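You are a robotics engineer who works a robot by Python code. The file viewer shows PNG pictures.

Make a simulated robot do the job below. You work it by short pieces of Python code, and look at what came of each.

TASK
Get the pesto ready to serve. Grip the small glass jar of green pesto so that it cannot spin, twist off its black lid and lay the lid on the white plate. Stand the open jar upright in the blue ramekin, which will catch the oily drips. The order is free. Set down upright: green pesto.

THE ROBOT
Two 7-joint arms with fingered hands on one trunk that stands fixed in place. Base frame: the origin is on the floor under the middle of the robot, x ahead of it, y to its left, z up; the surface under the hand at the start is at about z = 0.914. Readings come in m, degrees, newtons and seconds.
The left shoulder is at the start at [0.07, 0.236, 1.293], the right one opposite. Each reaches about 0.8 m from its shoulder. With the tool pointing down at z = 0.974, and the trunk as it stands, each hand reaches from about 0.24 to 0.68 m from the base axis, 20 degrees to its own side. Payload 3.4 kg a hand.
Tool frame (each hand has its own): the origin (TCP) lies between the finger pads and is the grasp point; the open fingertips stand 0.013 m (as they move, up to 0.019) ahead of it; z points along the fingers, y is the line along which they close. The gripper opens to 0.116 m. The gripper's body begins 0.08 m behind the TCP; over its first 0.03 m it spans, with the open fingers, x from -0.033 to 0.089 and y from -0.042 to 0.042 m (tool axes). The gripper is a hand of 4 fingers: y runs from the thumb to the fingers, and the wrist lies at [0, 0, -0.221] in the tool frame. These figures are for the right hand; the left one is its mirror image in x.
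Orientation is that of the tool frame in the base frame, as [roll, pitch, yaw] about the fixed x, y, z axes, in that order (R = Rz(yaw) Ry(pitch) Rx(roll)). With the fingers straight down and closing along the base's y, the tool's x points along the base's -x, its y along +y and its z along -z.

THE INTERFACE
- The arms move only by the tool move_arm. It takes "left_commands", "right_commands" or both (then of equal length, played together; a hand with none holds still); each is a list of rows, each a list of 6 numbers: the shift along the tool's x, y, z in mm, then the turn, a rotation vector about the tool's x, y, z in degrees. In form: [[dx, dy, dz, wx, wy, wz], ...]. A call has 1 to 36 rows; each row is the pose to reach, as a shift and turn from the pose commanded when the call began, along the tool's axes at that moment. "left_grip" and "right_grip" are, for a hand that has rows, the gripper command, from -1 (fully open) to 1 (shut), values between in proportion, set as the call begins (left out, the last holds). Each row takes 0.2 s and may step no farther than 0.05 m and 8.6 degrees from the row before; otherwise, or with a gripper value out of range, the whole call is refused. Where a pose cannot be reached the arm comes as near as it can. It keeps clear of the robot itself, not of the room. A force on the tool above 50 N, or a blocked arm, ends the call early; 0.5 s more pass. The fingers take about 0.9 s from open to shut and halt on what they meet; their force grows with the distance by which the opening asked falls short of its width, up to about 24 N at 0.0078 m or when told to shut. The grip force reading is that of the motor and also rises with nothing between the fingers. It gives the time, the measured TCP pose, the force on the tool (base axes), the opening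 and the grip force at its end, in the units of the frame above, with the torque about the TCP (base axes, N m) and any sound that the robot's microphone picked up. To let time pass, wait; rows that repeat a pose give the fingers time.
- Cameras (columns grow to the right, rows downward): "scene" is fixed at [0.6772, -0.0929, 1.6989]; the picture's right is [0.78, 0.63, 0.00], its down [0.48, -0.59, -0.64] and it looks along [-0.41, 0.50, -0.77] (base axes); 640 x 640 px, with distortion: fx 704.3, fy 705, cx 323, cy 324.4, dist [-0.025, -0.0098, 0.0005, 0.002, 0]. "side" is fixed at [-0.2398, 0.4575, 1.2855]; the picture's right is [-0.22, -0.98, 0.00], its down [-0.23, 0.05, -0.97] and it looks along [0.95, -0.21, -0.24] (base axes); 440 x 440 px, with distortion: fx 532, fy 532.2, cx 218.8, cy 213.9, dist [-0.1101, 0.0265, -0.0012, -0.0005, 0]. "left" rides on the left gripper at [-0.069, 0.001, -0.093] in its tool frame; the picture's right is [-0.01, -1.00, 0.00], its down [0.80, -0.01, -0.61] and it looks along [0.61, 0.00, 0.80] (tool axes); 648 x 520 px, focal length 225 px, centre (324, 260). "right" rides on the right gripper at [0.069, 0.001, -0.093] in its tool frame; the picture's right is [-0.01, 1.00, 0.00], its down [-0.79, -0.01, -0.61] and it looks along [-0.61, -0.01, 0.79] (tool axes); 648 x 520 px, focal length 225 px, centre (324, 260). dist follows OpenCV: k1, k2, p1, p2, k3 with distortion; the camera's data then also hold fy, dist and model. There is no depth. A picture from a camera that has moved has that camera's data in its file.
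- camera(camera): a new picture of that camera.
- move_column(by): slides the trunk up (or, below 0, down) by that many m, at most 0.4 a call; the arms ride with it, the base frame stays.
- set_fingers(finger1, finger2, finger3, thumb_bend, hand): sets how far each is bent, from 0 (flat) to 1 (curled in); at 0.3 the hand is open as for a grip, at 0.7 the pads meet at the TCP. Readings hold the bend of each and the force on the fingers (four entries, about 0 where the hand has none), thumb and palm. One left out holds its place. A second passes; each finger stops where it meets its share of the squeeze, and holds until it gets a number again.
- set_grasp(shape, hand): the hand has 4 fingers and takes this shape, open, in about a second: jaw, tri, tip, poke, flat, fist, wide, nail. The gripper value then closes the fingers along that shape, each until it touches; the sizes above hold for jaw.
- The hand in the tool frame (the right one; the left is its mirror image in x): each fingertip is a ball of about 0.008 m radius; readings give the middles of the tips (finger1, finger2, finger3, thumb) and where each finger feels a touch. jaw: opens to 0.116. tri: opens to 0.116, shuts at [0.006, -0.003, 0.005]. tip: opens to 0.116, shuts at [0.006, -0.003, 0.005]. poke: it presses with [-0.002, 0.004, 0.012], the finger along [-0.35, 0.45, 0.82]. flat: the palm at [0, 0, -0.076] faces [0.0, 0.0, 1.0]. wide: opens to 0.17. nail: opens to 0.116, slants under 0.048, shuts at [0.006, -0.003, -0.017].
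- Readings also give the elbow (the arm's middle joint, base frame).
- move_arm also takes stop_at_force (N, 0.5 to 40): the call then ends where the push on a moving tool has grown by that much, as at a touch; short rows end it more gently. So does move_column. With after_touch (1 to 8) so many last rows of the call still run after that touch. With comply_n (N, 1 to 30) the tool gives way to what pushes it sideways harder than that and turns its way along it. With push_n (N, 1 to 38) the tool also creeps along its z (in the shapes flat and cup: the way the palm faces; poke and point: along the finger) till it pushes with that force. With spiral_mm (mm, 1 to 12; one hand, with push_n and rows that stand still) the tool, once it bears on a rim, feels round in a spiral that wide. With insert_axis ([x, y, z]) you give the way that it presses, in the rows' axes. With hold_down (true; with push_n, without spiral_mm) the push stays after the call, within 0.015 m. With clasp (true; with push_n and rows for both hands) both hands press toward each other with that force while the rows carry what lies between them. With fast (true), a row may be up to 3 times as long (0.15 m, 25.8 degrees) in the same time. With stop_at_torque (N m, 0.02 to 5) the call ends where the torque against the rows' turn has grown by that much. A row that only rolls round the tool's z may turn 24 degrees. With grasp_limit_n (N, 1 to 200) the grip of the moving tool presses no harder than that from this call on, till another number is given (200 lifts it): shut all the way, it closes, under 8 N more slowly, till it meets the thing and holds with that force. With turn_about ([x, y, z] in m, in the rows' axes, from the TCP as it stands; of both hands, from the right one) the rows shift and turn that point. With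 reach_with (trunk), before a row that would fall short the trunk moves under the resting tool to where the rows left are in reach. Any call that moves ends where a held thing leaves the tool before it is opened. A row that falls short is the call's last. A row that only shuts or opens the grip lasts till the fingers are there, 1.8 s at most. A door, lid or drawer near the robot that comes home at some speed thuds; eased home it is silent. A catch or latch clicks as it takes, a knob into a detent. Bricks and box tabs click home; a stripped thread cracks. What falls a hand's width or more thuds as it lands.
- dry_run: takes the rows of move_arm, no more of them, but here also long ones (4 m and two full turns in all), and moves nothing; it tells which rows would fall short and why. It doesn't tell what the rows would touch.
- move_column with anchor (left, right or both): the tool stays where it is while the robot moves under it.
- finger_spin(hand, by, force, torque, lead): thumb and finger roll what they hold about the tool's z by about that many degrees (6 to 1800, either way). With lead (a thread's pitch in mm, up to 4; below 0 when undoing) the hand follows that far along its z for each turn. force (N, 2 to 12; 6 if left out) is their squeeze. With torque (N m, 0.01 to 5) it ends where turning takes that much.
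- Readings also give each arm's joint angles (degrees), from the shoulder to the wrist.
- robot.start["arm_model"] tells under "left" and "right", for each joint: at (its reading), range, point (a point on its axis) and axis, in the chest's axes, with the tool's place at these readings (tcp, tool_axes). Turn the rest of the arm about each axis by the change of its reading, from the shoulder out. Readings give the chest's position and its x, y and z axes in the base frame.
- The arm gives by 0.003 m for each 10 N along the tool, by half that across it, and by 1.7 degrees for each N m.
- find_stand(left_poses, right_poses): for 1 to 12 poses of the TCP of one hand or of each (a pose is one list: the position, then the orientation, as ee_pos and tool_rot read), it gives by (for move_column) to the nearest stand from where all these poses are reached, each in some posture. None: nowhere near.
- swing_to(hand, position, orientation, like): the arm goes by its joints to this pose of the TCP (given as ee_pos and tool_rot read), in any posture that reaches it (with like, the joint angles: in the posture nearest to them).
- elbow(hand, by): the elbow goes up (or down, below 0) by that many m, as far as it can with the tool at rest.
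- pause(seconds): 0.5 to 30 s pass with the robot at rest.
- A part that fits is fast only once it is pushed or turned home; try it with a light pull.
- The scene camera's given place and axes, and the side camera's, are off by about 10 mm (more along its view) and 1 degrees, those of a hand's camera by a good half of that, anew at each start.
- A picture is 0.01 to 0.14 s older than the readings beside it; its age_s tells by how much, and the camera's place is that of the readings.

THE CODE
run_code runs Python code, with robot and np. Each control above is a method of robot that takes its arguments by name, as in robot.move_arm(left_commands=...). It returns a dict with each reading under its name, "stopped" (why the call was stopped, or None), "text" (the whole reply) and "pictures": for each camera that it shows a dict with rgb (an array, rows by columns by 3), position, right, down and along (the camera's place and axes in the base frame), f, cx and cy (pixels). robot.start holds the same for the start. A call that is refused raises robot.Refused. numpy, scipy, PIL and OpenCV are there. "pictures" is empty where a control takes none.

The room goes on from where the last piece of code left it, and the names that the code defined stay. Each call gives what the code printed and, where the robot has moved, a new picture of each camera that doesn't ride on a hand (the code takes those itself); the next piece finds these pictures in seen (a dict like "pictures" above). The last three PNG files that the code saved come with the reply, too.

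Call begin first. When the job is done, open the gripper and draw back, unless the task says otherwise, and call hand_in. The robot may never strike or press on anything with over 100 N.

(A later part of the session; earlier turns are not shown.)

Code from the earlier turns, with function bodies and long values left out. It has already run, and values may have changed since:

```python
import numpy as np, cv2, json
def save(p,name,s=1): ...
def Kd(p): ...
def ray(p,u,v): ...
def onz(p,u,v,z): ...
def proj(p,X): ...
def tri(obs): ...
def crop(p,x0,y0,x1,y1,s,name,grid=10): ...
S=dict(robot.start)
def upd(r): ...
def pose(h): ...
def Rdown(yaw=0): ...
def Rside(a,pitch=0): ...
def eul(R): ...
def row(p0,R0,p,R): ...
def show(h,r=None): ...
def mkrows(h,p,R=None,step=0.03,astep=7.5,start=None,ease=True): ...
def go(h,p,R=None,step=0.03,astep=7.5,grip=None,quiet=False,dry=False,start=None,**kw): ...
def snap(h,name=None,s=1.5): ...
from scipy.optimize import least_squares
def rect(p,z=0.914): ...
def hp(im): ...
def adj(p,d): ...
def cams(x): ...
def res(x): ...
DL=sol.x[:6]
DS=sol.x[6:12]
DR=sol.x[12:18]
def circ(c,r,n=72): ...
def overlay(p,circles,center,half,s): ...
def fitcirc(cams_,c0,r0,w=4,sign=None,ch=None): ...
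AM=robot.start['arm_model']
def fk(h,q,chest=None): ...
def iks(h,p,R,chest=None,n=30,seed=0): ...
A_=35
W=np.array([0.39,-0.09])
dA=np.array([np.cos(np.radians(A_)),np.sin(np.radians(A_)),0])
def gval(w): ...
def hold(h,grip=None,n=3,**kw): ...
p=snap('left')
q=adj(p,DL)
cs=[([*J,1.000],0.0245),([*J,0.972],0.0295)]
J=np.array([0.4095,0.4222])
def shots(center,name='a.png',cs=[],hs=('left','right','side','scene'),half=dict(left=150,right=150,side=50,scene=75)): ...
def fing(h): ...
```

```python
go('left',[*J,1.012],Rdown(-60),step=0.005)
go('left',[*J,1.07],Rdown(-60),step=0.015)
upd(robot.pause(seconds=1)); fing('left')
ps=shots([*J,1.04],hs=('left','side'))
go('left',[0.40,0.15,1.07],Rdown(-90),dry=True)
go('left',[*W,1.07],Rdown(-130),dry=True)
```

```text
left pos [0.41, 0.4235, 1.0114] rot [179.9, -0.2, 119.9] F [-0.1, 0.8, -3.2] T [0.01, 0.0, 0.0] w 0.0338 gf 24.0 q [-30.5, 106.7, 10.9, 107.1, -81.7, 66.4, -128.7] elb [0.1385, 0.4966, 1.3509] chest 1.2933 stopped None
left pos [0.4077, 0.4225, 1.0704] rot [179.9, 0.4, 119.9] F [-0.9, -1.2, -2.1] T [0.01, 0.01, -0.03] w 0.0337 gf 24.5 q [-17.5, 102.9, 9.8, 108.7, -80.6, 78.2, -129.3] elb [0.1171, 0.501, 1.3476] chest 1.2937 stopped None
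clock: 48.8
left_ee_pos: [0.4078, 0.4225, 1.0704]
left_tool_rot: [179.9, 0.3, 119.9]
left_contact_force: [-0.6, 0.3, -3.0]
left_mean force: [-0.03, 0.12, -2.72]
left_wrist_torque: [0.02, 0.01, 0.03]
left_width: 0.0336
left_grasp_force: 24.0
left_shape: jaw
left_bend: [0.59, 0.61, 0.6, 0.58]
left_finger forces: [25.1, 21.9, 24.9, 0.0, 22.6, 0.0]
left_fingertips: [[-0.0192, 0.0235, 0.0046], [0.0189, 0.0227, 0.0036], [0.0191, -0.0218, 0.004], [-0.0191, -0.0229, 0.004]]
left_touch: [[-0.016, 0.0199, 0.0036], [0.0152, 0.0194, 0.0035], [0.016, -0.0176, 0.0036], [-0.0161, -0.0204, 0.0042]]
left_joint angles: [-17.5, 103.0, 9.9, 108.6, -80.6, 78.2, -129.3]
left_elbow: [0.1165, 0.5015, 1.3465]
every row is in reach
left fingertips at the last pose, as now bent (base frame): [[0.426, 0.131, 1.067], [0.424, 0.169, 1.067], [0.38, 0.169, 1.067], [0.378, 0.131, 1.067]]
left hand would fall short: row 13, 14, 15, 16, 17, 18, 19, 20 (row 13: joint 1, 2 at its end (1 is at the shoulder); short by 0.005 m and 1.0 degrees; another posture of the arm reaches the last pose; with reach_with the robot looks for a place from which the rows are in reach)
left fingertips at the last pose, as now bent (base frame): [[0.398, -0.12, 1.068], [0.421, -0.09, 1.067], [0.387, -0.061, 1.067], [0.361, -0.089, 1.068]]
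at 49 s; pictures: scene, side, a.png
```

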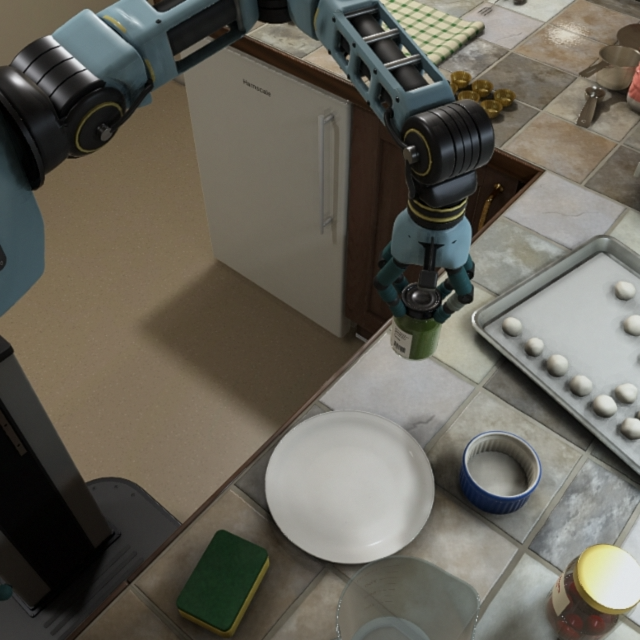

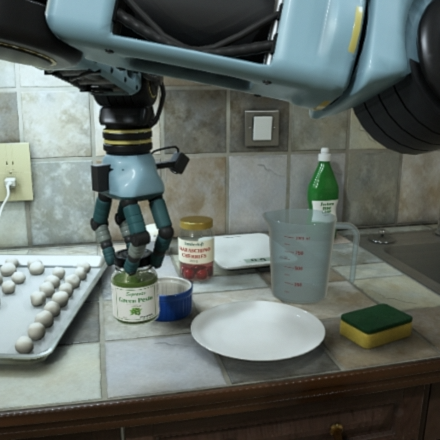

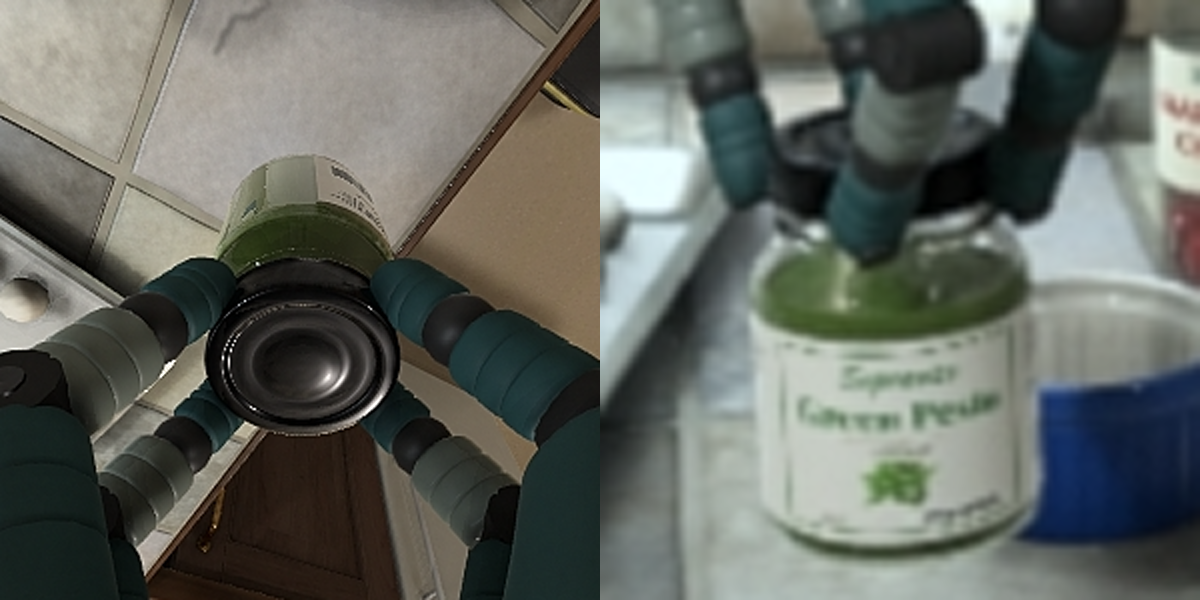

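```python
r=upd(robot.elbow(hand='left',by=-0.11)); show('left')
go('left',[*W,1.06],Rdown(-130),dry=True)
```

```text
left pos [0.4077, 0.4225, 1.0704] rot [179.9, 0.4, 119.9] F [-0.2, 0.8, -3.1] T [0.0, 0.01, 0.02] w 0.0336 gf 24.1 q [-40.2, 94.8, 39.2, 108.6, -86.8, 87.5, -128.5] elb [0.1133, 0.5075, 1.3046] chest 1.2851 stopped None
left hand would fall short: row 13, 14, 15, 16, 17, 18, 19, 20 (row 13: joint 1, 2 at its end (1 is at the shoulder); short by 0.006 m and 1.0 degrees; another posture of the arm reaches the last pose; with reach_with the robot looks for a place from which the rows are in reach)
left fingertips at the last pose, as now bent (base frame): [[0.398, -0.12, 1.057], [0.421, -0.09, 1.057], [0.387, -0.061, 1.057], [0.361, -0.089, 1.057]]
at 50 s; pictures: scene, side
```

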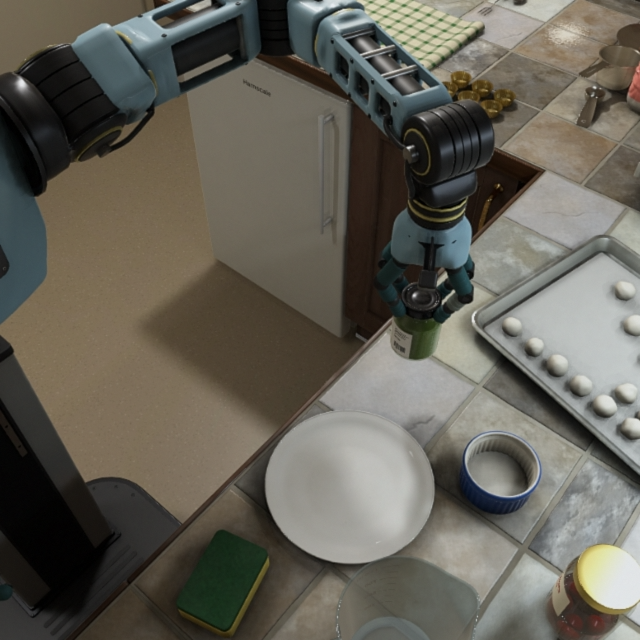

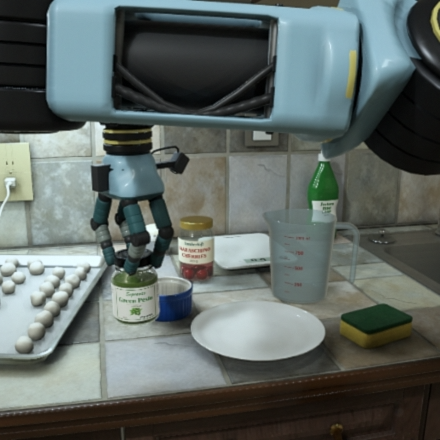

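```python
def ik_fix(h,p,R,q0,fix=None,chest=None):
    rg=np.array(AM[h]['range']); q0=np.clip(q0,rg[:,0]+2,rg[:,1]-2)
    def f(q):
        a,B,_=fk(h,q,chest); o=np.r_[(a-p)*1000,(B.inv()*R).as_rotvec(degrees=True)*3,0.003*(q-q0)]
        if fix: o=np.r_[o,[(q[i]-v)*0.3 for i,v in fix.items()]]
        return o
    s=least_squares(f,q0,bounds=(rg[:,0]+1,rg[:,1]-1)); return s.x,np.abs(s.fun[:6]).max()
qa=np.array(S['left_joint angles'])
for tp in ([0.42,0.36,1.09],[0.42,0.30,1.09]):
  for j1 in (40,60,80):
    qb,e=ik_fix('left',np.array(tp),Rdown(-60),np.array([j1,70,-50,110,-90,100,-120.]),{0:j1})
    path=[fk('left',qa+(qb-qa)*t) for t in np.linspace(0,1,11)]
    print(tp,np.round(qb),round(e,2),'elb',path[-1][2][3],'minz',min(p[0][2] for p in path).round(3),'maxz',max(p[0][2] for p in path).round(3),'tilt',max(np.degrees(np.arccos(-p[1].as_matrix()[2,2])) for p in path).round(0),'mid',path[5][0])
for j1 in (80,100,120):
    qb,e=ik_fix('left',np.r_[W,1.0],Rdown(-130),np.array([j1,0,-90,84,-100,87,-134.]),{0:j1}); print(np.round(qb),e,fk('left',qb)[2][3])
```

```text
[0.42, 0.36, 1.09] [  40.   69.  -28.  111. -100.  109. -119.] 0.0 elb [0.1587 0.4865 1.2188] minz 1.069 maxz 1.09 tilt 3.0 mid [0.3884 0.4267 1.0695]
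[0.42, 0.36, 1.09] [  60.   77.  -52.  111.  -93.  100. -118.] 0.0 elb [0.1525 0.4958 1.258 ] minz 1.07 maxz 1.09 tilt 3.0 mid [0.3938 0.4171 1.0696]
[0.42, 0.36, 1.09] [  80.   79.  -74.  111.  -90.   96. -118.] 0.0 elb [0.1501 0.4979 1.2791] minz 1.067 maxz 1.09 tilt 5.0 mid [0.3963 0.4101 1.0674]
[0.42, 0.3, 1.09] [  44.   60.  -30.  115. -103.  114. -109.] 0.22 elb [0.1912 0.4639 1.1935] minz 1.057 maxz 1.09 tilt 5.0 mid [0.3816 0.4064 1.0572]
[0.42, 0.3, 1.09] [  60.   68.  -51.  115.  -95.  104. -107.] 0.0 elb [0.185  0.4803 1.2396] minz 1.06 maxz 1.09 tilt 6.0 mid [0.3898 0.3942 1.0602]
[0.42, 0.3, 1.09] [  80.   72.  -74.  115.  -90.   97. -107.] 0.0 elb [0.1815 0.4859 1.2738] minz 1.06 maxz 1.09 tilt 8.0 mid [0.3955 0.3821 1.0595]
[  80.    1.  -91.   86. -100.   88. -134.] 7.033616267088624e-06 [0.3389 0.21   1.2373]
[ 100.   -3. -111.   86.  -78.   69. -135.] 8.677655730375838e-05 [0.3385 0.1929 1.3224]
[ 120.  -15. -131.   86.  -47.   51. -146.] 0.00034394301188908795 [0.3023 0.1423 1.3982]
at 50 s; pictures: none, as the robot has not moved
```

```python
r=upd(robot.swing_to(hand='left',position=[0.42,0.36,1.10],orientation=eul(Rdown(-60)),like=[80,79,-74,111,-90,96,-118]))
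fing('left')
go('left',[*W,1.06],Rdown(-130),dry=True)
```

```text
clock: 53.7
left_ee_pos: [0.4198, 0.3585, 1.0999]
left_tool_rot: [180.0, 0.0, 120.1]
left_contact_force: [0.6, -0.4, -3.2]
left_wrist_torque: [0.0, 0.0, -0.02]
left_width: 0.034
left_grasp_force: 23.8
left_shape: jaw
left_bend: [0.59, 0.61, 0.6, 0.58]
left_finger forces: [26.0, 22.3, 26.8, 0.0, 22.8, 0.1]
left_fingertips: [[-0.0192, 0.0235, 0.0046], [0.0189, 0.0227, 0.0036], [0.0191, -0.0218, 0.004], [-0.0191, -0.0229, 0.004]]
left_touch: [[-0.0159, 0.0206, 0.004], [0.0153, 0.0177, 0.0046], [0.0153, -0.0178, 0.0039], [-0.0157, -0.0196, 0.0041]]
left_joint angles: [69.7, 78.1, -62.5, 112.2, -91.0, 98.5, -116.8]
left_elbow: [0.1476, 0.4994, 1.2757]
every row is in reach
left fingertips at the last pose, as now bent (base frame): [[0.396, -0.118, 1.056], [0.419, -0.088, 1.056], [0.385, -0.06, 1.056], [0.359, -0.088, 1.056]]
at 54 s; pictures: scene, side
```

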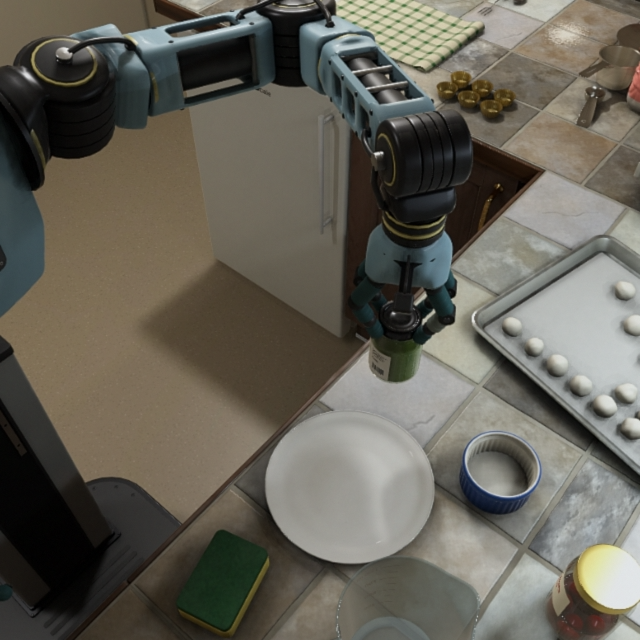

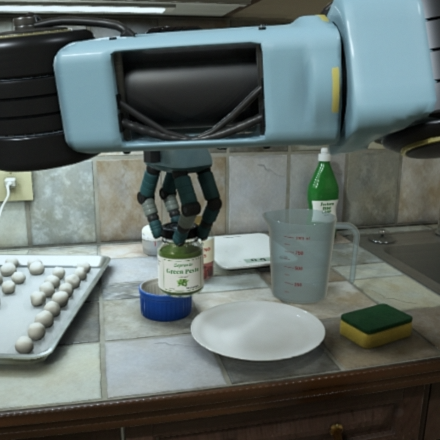

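```python
go('left',[*W,1.06],Rdown(-140),step=0.025)
print([l for l in S['text'].split('\n') if 'allow' in l])
ps=shots([*W,1.0],hs=('left','right'),cs=[([*W,0.914],0.0295)])
```

```text
left pos [0.3888, -0.0881, 1.061] rot [-180.0, -0.1, 40.1] F [-1.1, 0.7, -3.1] T [0.02, 0.02, 0.04] w 0.0328 gf 24.1 q [79.4, 1.0, -81.9, 89.1, -101.0, 97.5, -143.4] elb [0.341, 0.2107, 1.2516] chest 1.2955 stopped None
["left joints allow a turn about the tool's z of: [20.0, -320.0]"]
at 59 s; pictures: scene, side, a.png
```

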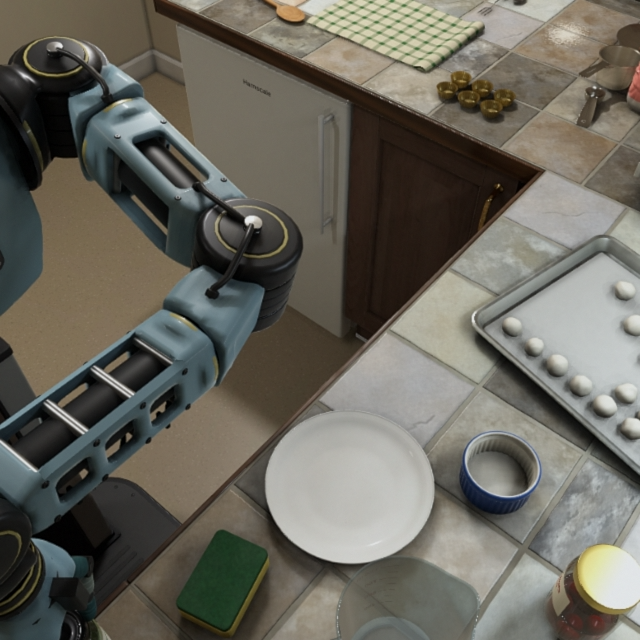

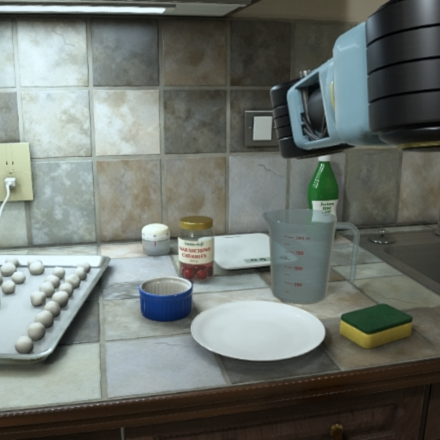

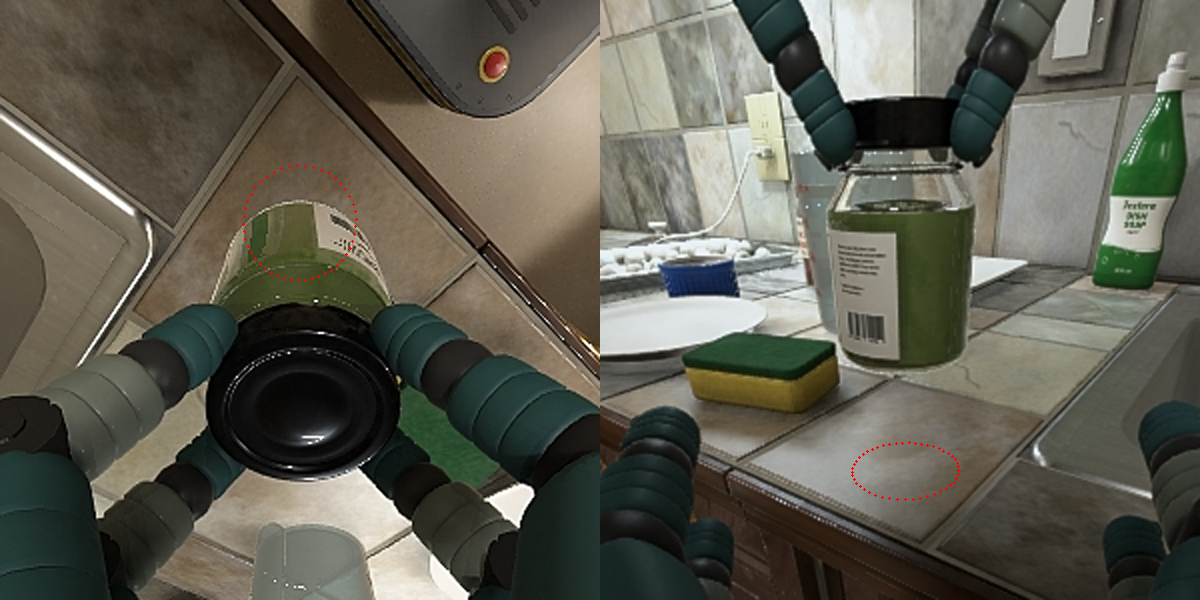

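```python
q=ps['right']; tl,_=pose('left')
crop(q,270,30,380,210,6,'b.png')
def prof(q,u,v,c):
    o,r=ray(q,u,v); t=((np.array(c[:2])-o[:2])@r[:2])/(r[:2]@r[:2]); X=o+t*r
    return np.linalg.norm(X[:2]-c[:2]).round(4),X[2].round(4)
print(proj(q,[*W,1.0]))
for z in (0.0,0.01,0.02,0.03,0.04,0.05,0.06,0.07,0.08,0.087):
    zz=0.914+z+(tl[2]-0.998); print(z,proj(q,np.r_[tl[:2],zz]+0.0295*np.array([np.sin(np.radians(A_)),-np.cos(np.radians(A_)),0])))
go('left',[*W,1.010],Rdown(-150),step=0.015)
go('left',[*W,0.992],Rdown(-150),step=0.002,stop_at_force=3)
upd(robot.pause(seconds=0.6)); fing('left')
```

```text
[[322.5787 155.4759]]
0.0 [[352.0336 181.1558]]
0.01 [[352.6559 170.1397]]
0.02 [[353.3158 158.4579]]
0.03 [[354.0168 146.0479]]
0.04 [[354.7629 132.8396]]
0.05 [[355.5585 118.7534]]
0.06 [[356.4089 103.6987]]
0.07 [[357.3199  87.5722]]
0.08 [[358.2981  70.255 ]]
0.087 [[359.0269  57.3521]]
left pos [0.391, -0.0901, 1.0084] rot [-179.8, 0.1, 29.8] F [0.1, 0.1, -2.5] T [0.02, -0.01, -0.02] w 0.0328 gf 23.8 q [75.9, 0.7, -87.3, 86.6, -104.2, 91.7, -154.8] elb [0.3383, 0.2117, 1.2312] chest 1.2955 stopped None
left pos [0.3892, -0.0897, 0.9987] rot [-179.9, 0.1, 29.8] F [-0.4, -0.6, -1.0] T [-0.01, -0.03, 0.01] w 0.0328 gf 24.5 q [75.1, 0.9, -88.3, 86.5, -105.0, 90.5, -154.8] elb [0.3369, 0.2089, 1.2253] chest 1.2954 stopped stopped in row 10 (left hand): the force on the tool changed by as much as was asked; the commanded pose now lies on the row's line, as far along as the tool got
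clock: 64.4
left_ee_pos: [0.3907, -0.0904, 0.9981]
left_tool_rot: [-179.8, 0.1, 29.8]
left_contact_force: [1.1, -0.3, -0.3]
left_mean force: [0.62, 0.39, -0.23]
left_wrist_torque: [0.06, -0.03, 0.05]
left_width: 0.0328
left_grasp_force: 23.8
left_shape: jaw
left_bend: [0.59, 0.61, 0.6, 0.58]
left_finger forces: [26.6, 25.0, 28.4, 0.1, 25.1, 0.0]
left_fingertips: [[-0.0188, 0.0233, 0.0047], [0.0193, 0.0215, 0.0044], [0.0191, -0.0218, 0.004], [-0.0191, -0.0229, 0.004]]
left_touch: [[-0.0159, 0.0207, 0.0047], [0.0161, 0.0176, 0.0042], [0.0157, -0.0178, 0.0038], [-0.0157, -0.0198, 0.0039]]
left_joint angles: [75.1, 0.6, -88.3, 86.2, -105.0, 90.6, -154.8]
left_elbow: [0.3325, 0.21, 1.2224]
at 64 s; pictures: scene, side, b.png
```

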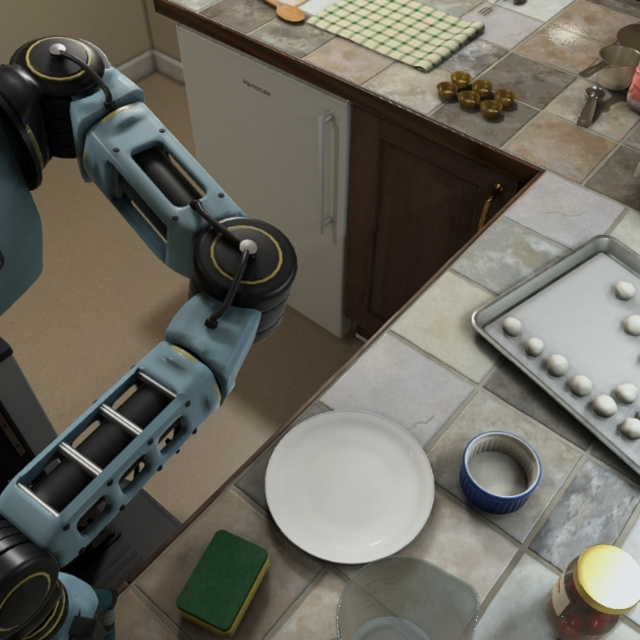

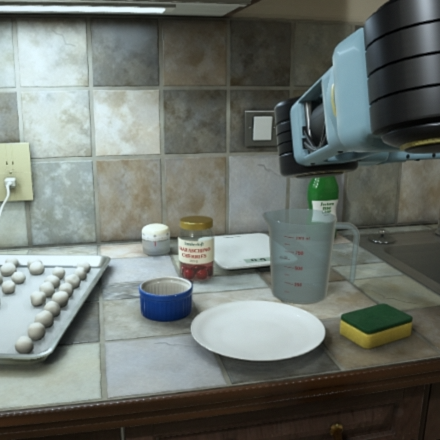

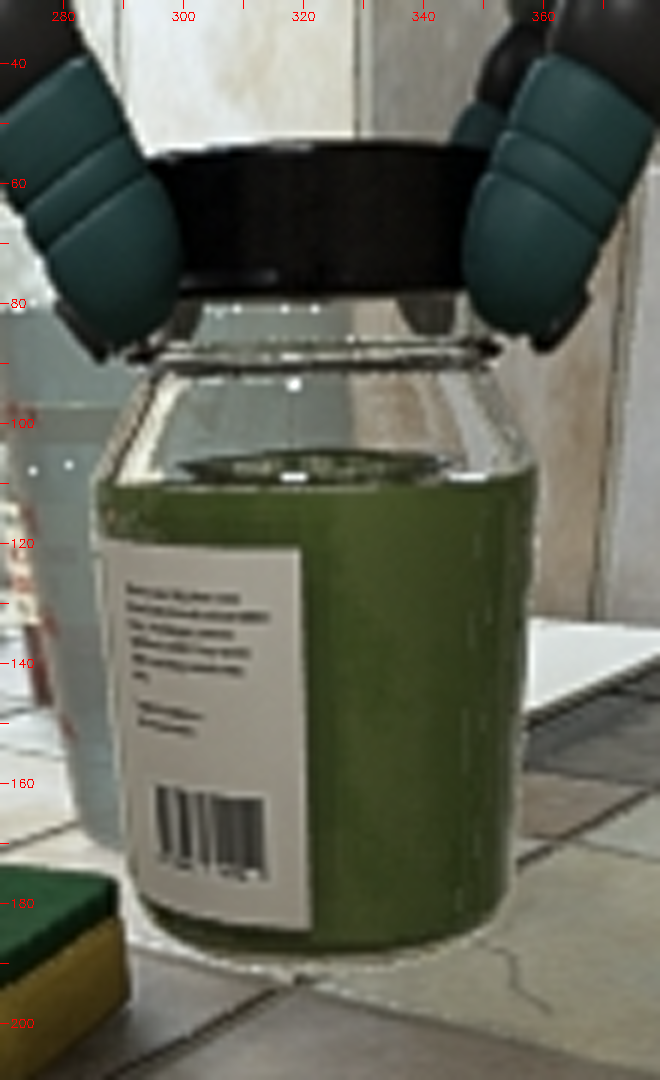

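```python
Wj=np.array([0.390,-0.090])
RS=Rside(A_,4)
go('right',np.r_[Wj,0.957]-0.10*dA,RS,step=0.012)
go('right',np.r_[Wj,0.953]-0.04*dA,RS,step=0.008,stop_at_force=5)
ps=shots([*Wj,0.97],hs=('left','right'),cs=[([*Wj,0.916],0.0295),([*Wj,0.971],0.0295),([*Wj,1.001],0.0245)])
```

```text
right pos [0.3077, -0.1475, 0.9577] rot [-177.0, -86.0, 31.9] F [0.0, -0.1, 0.2] T [-0.01, 0.0, 0.04] w 0.1156 gf 0.0 q [-44.1, 57.2, -28.5, 122.6, -131.8, -34.0, -118.1] elb [-0.0209, -0.4565, 1.1639] chest 1.2955 stopped None
right pos [0.3581, -0.1115, 0.9532] rot [176.7, -86.1, 38.6] F [-0.2, -0.7, 0.0] T [0.02, 0.02, 0.0] w 0.1156 gf 0.1 q [-31.7, 47.9, -32.0, 119.1, -131.8, -23.1, -119.3] elb [-0.0107, -0.4316, 1.1167] chest 1.2955 stopped None
at 70 s; pictures: scene, side, a.png
```

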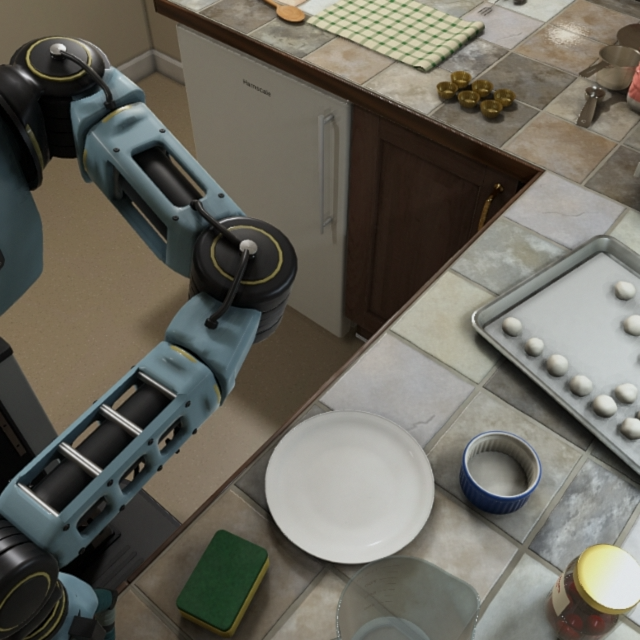

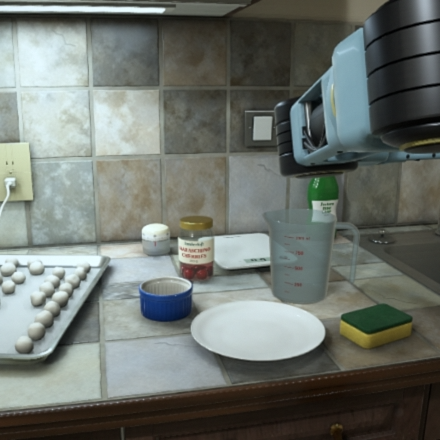

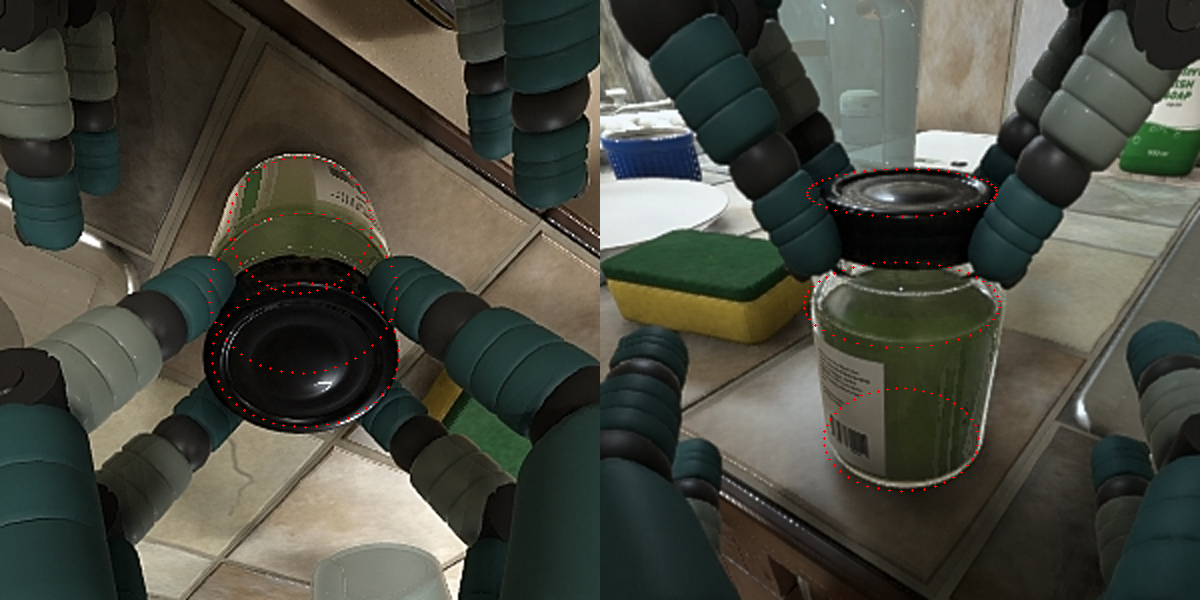

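```python
go('right',np.r_[Wj,0.951]-0.003*dA,RS,step=0.006,stop_at_force=4,grip=gval(0.095))
go('right',np.r_[Wj,0.949]-0.003*dA,RS,step=0.002,stop_at_force=3)
hold('right',gval(0.072),n=4); fing('right')
ps=shots([*Wj,0.97],hs=('left','right'),cs=[([*Wj,0.916],0.0295),([*Wj,0.971],0.0295),([*Wj,1.001],0.0245)])
```

```text
right pos [0.3872, -0.091, 0.9499] rot [177.7, -86.1, 37.0] F [0.1, 0.2, -0.2] T [-0.01, 0.02, 0.0] w 0.0951 gf 0.0 q [-25.5, 41.3, -33.4, 115.8, -131.5, -17.7, -120.9] elb [0.0016, -0.4028, 1.09] chest 1.2946 stopped None
right pos [0.388, -0.0923, 0.9488] rot [179.7, -85.7, 35.6] F [-0.8, 0.1, 1.1] T [0.0, 0.0, 0.01] w 0.0951 gf 0.1 q [-25.2, 42.0, -33.4, 115.9, -131.3, -17.3, -120.3] elb [0.0034, -0.4076, 1.0914] chest 1.2946 stopped None
clock: 75.4
right_ee_pos: [0.3876, -0.0925, 0.9484]
right_tool_rot: [179.9, -85.7, 35.3]
right_contact_force: [-0.6, -0.3, 0.2]
right_mean force: [0.03, 0.08, -0.14]
right_wrist_torque: [-0.03, -0.02, -0.02]
right_width: 0.0715
right_grasp_force: 0.0
right_shape: jaw
right_bend: [0.45, 0.45, 0.45, 0.46]
right_finger forces: [0.1, 0.0, 0.0, 0.1, 0.1, 0.0]
right_fingertips: [[0.0192, 0.0437, 0.0048], [-0.0192, 0.0443, 0.0049], [-0.0189, -0.0437, 0.0042], [0.0184, -0.0442, 0.0043]]
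right_joint angles: [-25.3, 42.0, -33.5, 115.8, -131.3, -17.5, -120.3]
right_elbow: [-0.0017, -0.4054, 1.0916]
right joints allow a turn about the tool's z of: [310.0, -80.0]
at 75 s; pictures: scene, side, a.png
```

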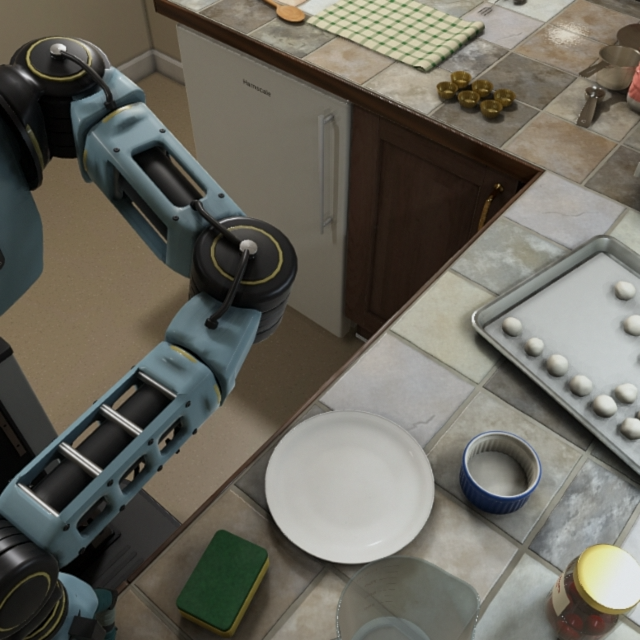

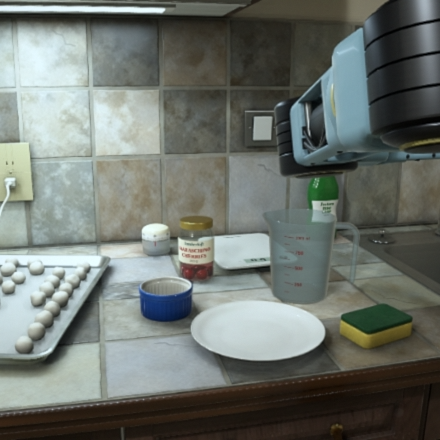

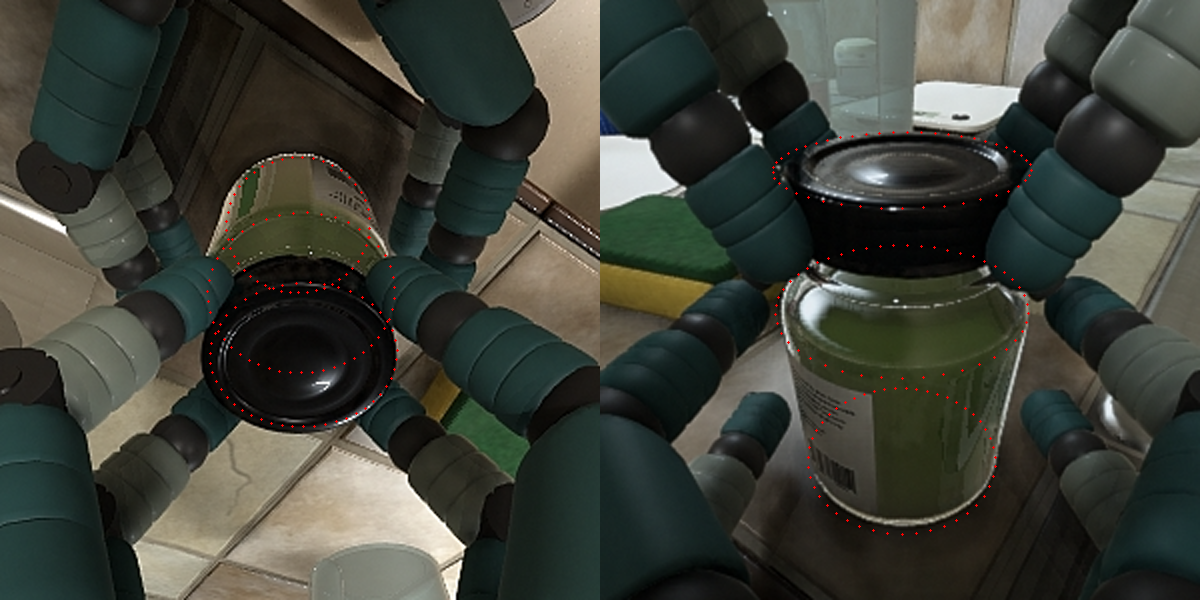

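```python
hold('right',1.0,n=8)
upd(robot.pause(seconds=1.0)); fing('right'); fing('left')
ps=shots([*Wj,0.97],hs=('left','right'))
```

```text
clock: 79.3
right_ee_pos: [0.3878, -0.0922, 0.9483]
right_tool_rot: [179.6, -85.7, 35.7]
right_contact_force: [0.5, 1.5, 0.9]
right_mean force: [-0.19, 1.5, -0.18]
right_wrist_torque: [-0.03, 0.01, 0.01]
right_width: 0.0522
right_grasp_force: 23.7
right_shape: jaw
right_bend: [0.53, 0.53, 0.52, 0.51]
right_finger forces: [21.5, 21.5, 21.0, 0.0, 23.1, 0.0]
right_fingertips: [[0.019, 0.0328, 0.005], [-0.0198, 0.0328, 0.0058], [-0.0189, -0.0342, 0.0043], [0.0192, -0.0338, 0.0039]]
right_touch: [[0.0196, 0.028, 0.0037], [-0.0198, 0.0288, 0.0042], [-0.0187, -0.0289, 0.0056], [0.0185, -0.0298, 0.0038]]
right_joint angles: [-25.2, 42.0, -33.5, 115.8, -131.3, -17.3, -120.3]
right_elbow: [0.0009, -0.4074, 1.0909]
clock: 79.3
left_ee_pos: [0.3907, -0.0909, 0.998]
left_tool_rot: [-179.9, 0.1, 29.7]
left_contact_force: [-0.5, -1.1, -1.3]
left_mean force: [0.42, -1.7, -1.2]
left_wrist_torque: [-0.04, -0.01, -0.05]
left_width: 0.0329
left_grasp_force: 23.8
left_shape: jaw
left_bend: [0.59, 0.61, 0.61, 0.58]
left_finger forces: [28.1, 24.9, 28.6, 0.0, 24.6, 0.0]
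left_fingertips: [[-0.019, 0.0235, 0.004], [0.0193, 0.0215, 0.0044], [0.0191, -0.0218, 0.004], [-0.0191, -0.0229, 0.004]]
left_touch: [[-0.0161, 0.0202, 0.0041], [0.0163, 0.0184, 0.0039], [0.0163, -0.0182, 0.0042], [-0.0164, -0.0198, 0.0039]]
left_joint angles: [75.1, 0.6, -88.3, 86.2, -105.0, 90.5, -154.8]
left_elbow: [0.3376, 0.2073, 1.2258]
at 79 s; pictures: scene, side, a.png
```

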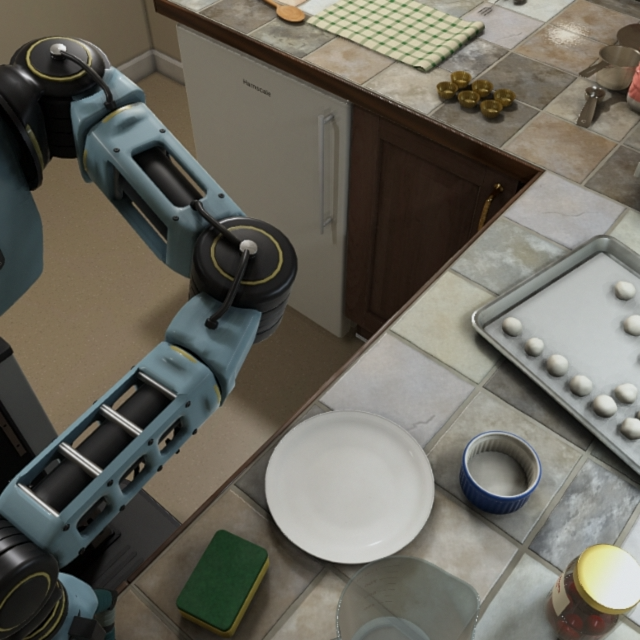

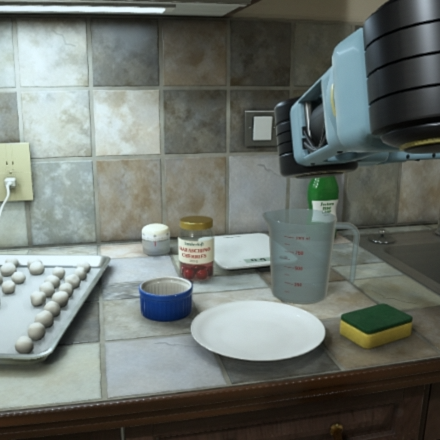

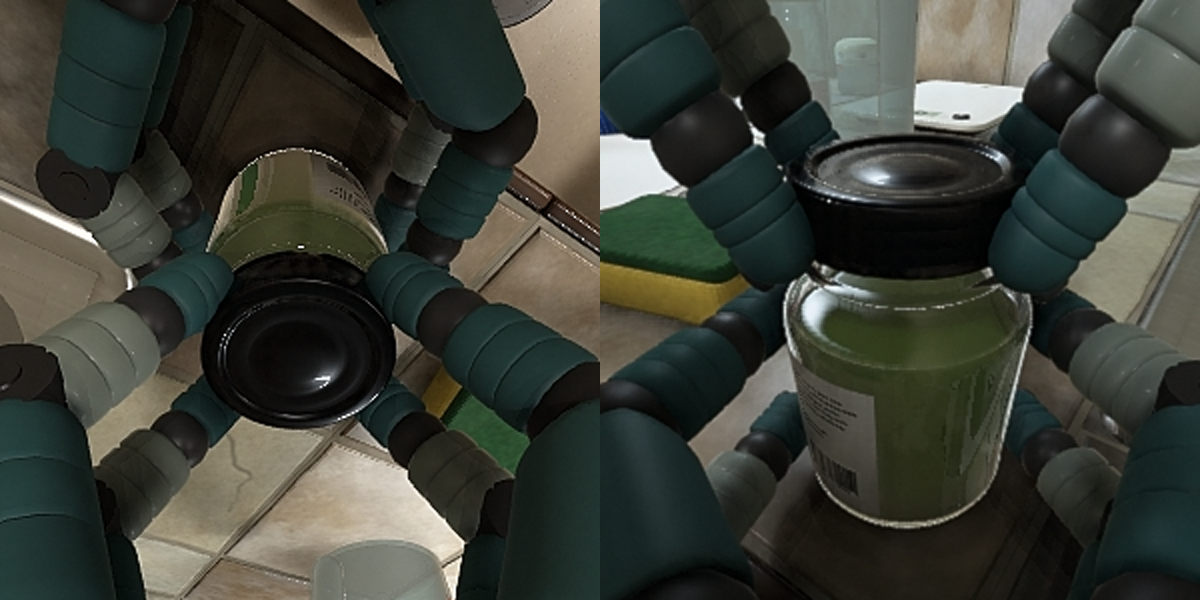

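```python
turned=0
def twist(deg,per=3,lead=3.0,**kw):
    global turned
    n=int(round(deg/per)); rows=[[0,0,-lead*per*(i+1)/360,0,0,-per*(i+1)] for i in range(n)]+[[0,0,-lead*deg/360,0,0,-deg]]*2
    r=upd(robot.move_arm(left_commands=rows,**kw)); turned+=deg
    print(turned,'L',S['left_ee_pos'],S['left_tool_rot'],'F',S.get('left_mean force'),'T',S['left_wrist_torque'],'w',S['left_width'],'q7',S['left_joint angles'][6],'| R F',S.get('right_mean force'),'T',S['right_wrist_torque'],'w',S['right_width'],r['stopped'],[l for l in r['text'].split('\n') if 'sound' in l or 'heard' in l])
for k in range(3): twist(10,per=2)
ps=shots([*Wj,0.97],hs=('left','right'))
```

```text
10 L [0.3912, -0.0903, 0.9985] [-179.9, 0.2, 39.1] F [-1.43, -2.09, -3.37] T [-0.05, 0.0, -0.42] w 0.0332 q7 -145.8 | R F [1.66, 2.37, 0.25] T [0.01, 0.07, 0.48] w 0.0522 None []
20 L [0.391, -0.0907, 0.9981] [-179.9, 0.3, 49.4] F [-1.59, -0.53, -1.05] T [-0.05, -0.01, -0.28] w 0.0328 q7 -135.7 | R F [1.66, 0.84, 0.09] T [-0.02, 0.09, 0.27] w 0.0518 None []
30 L [0.3891, -0.0905, 0.9983] [-180.0, 0.2, 59.7] F [-0.52, -2.15, -3.63] T [-0.06, 0.0, -0.06] w 0.0328 q7 -125.3 | R F [1.02, 2.1, 1.03] T [-0.06, 0.02, 0.08] w 0.052 None []
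at 85 s; pictures: scene, side, a.png
```

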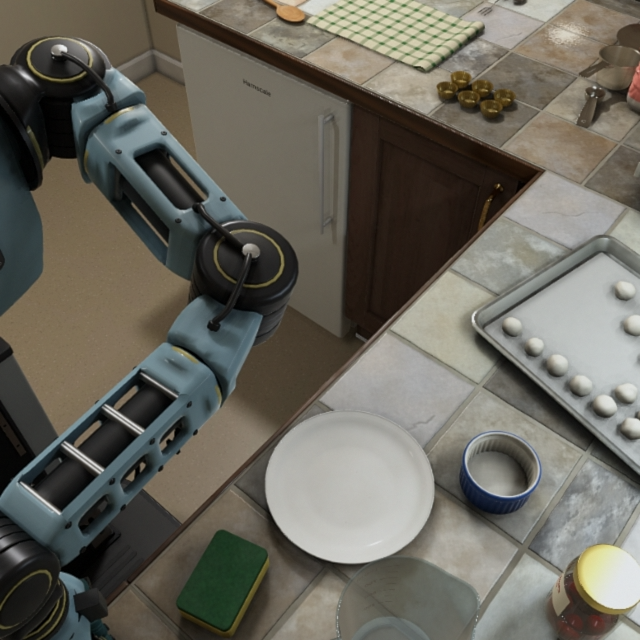

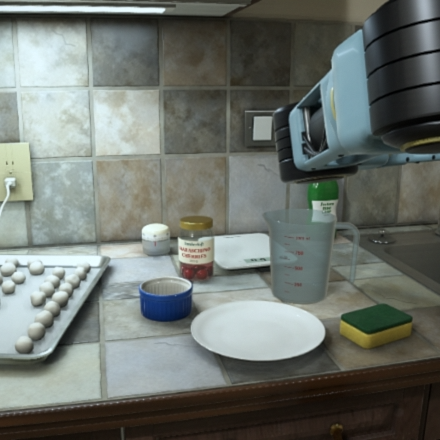

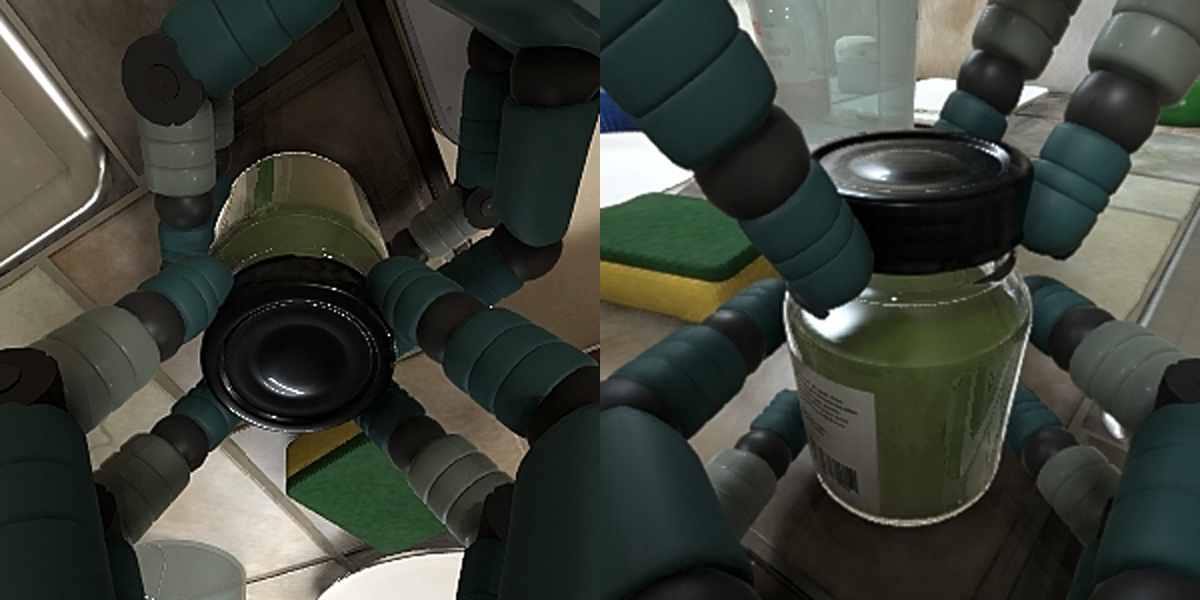

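```python
for k in range(4):
    twist(30,per=5)
    F=np.array(S['left_mean force'])
    if np.linalg.norm(F)>12 or S['stopped']: break
ps=shots([*Wj,0.97],hs=('left','right'))
```

```text
60 L [0.3892, -0.0905, 0.9982] [-179.9, 0.2, 89.8] F [-1.61, -1.68, -1.31] T [-0.08, -0.03, -0.04] w 0.0328 q7 -95.8 | R F [1.71, 1.6, 0.08] T [-0.05, 0.06, 0.04] w 0.0521 None []
90 L [0.3896, -0.0907, 0.9987] [-179.6, -0.1, 119.9] F [-3.86, -1.49, -0.97] T [-0.07, 0.06, -0.03] w 0.0328 q7 -66.6 | R F [3.63, 1.29, -0.26] T [0.01, 0.18, 0.08] w 0.0521 None []
120 L [0.3899, -0.0898, 0.9992] [-179.7, 0.0, 150.2] F [-1.96, -3.27, -1.21] T [-0.04, -0.01, -0.04] w 0.0328 q7 -37.2 | R F [2.57, 2.92, -0.27] T [-0.1, 0.07, 0.06] w 0.0521 None []
150 L [0.3902, -0.0899, 0.9997] [-179.7, -0.1, 180.0] F [-2.74, -3.62, -1.35] T [-0.06, 0.03, -0.05] w 0.0328 q7 -8.6 | R F [2.92, 3.98, 0.0] T [-0.13, 0.13, 0.03] w 0.0521 None []
at 94 s; pictures: scene, side, a.png
```

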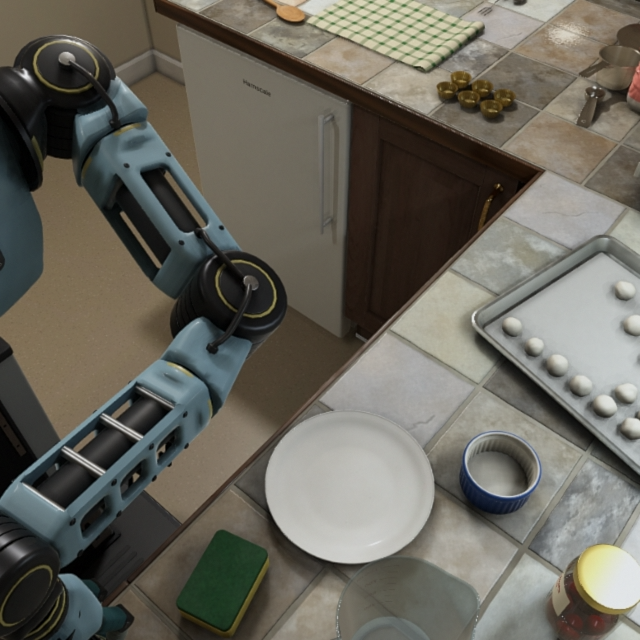

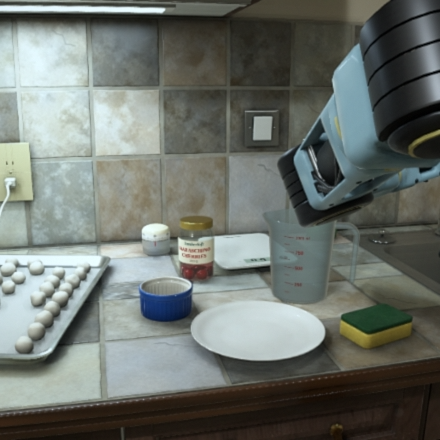

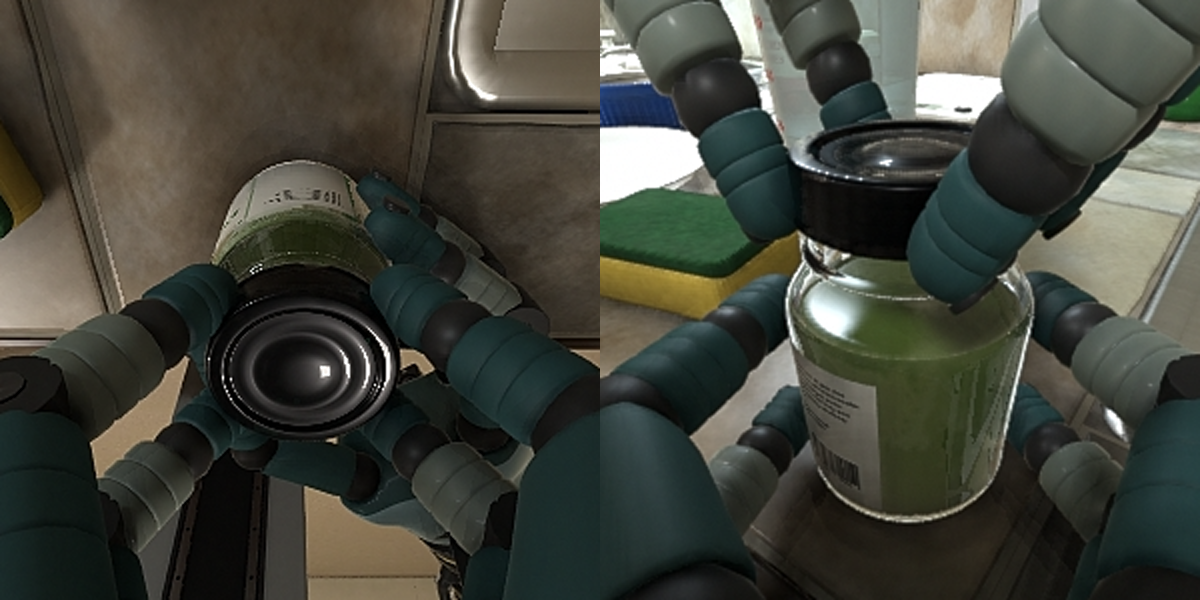

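```python
show('left')
for k in range(5):
    twist(30,per=5); print('   elbow',S['left_elbow'],S['left_joint angles'])
    F=np.array(S['left_mean force'])
    if np.linalg.norm(F)>12 or S['stopped'] or S['left_elbow'][2]<1.1: break
ps=shots([*Wj,0.97],hs=('left','right'))
```

```text
left pos [0.3902, -0.0899, 0.9997] rot [-179.7, -0.1, 180.0] F [-2.2, -3.7, -2.1] T [-0.06, 0.03, -0.05] w 0.0328 gf 24.3 q [63.1, -0.7, -76.1, 86.8, -118.2, 100.9, -8.6] elb [0.3169, 0.2036, 1.1775] chest 1.2938 stopped None
180 L [0.3892, -0.0915, 1.0014] [-179.8, -0.3, -150.1] F [-2.56, -4.43, -1.07] T [-0.04, 0.04, -0.04] w 0.0328 q7 20.7 | R F [2.78, 3.75, 0.78] T [-0.16, 0.09, 0.05] w 0.0518 None []
   elbow [0.3178, 0.2027, 1.1776] [62.4, -0.8, -75.6, 86.7, -119.0, 101.2, 20.7]
210 L [0.3896, -0.0915, 1.0018] [-180.0, -0.4, -120.0] F [-2.49, -5.43, -1.23] T [-0.05, 0.07, -0.03] w 0.0328 q7 50.6 | R F [2.28, 4.72, 0.52] T [-0.18, 0.08, 0.04] w 0.0518 None []
   elbow [0.3164, 0.2019, 1.1732] [61.8, -1.1, -74.8, 86.6, -119.7, 101.9, 50.6]
240 L [0.3897, -0.0905, 1.0019] [179.7, -0.3, -90.1] F [-2.01, -4.92, 0.49] T [-0.03, 0.01, -0.05] w 0.0328 q7 80.1 | R F [2.42, 4.34, 0.72] T [-0.2, 0.05, 0.05] w 0.0521 None []
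   elbow [0.3137, 0.2019, 1.1737] [61.4, -1.3, -74.4, 86.4, -120.1, 102.2, 80.1]
270 L [0.3898, -0.0906, 1.002] [179.8, -0.1, -60.2] F [-1.54, -4.55, 0.77] T [-0.01, 0.07, -0.05] w 0.0328 q7 109.8 | R F [1.79, 4.07, -0.13] T [-0.14, -0.01, 0.03] w 0.0521 None []
   elbow [0.3136, 0.2034, 1.167] [60.8, -1.6, -73.7, 86.3, -121.1, 102.8, 109.8]
300 L [0.3897, -0.0902, 1.0021] [179.9, 0.0, -29.7] F [-0.11, -3.03, 0.36] T [-0.01, 0.02, 0.0] w 0.0328 q7 140.1 | R F [0.98, 3.27, -0.1] T [-0.09, 0.01, -0.04] w 0.0521 None []
   elbow [0.3136, 0.2034, 1.167] [60.7, -1.6, -73.6, 86.4, -121.2, 103.1, 140.1]
at 106 s; pictures: scene, side, a.png
```

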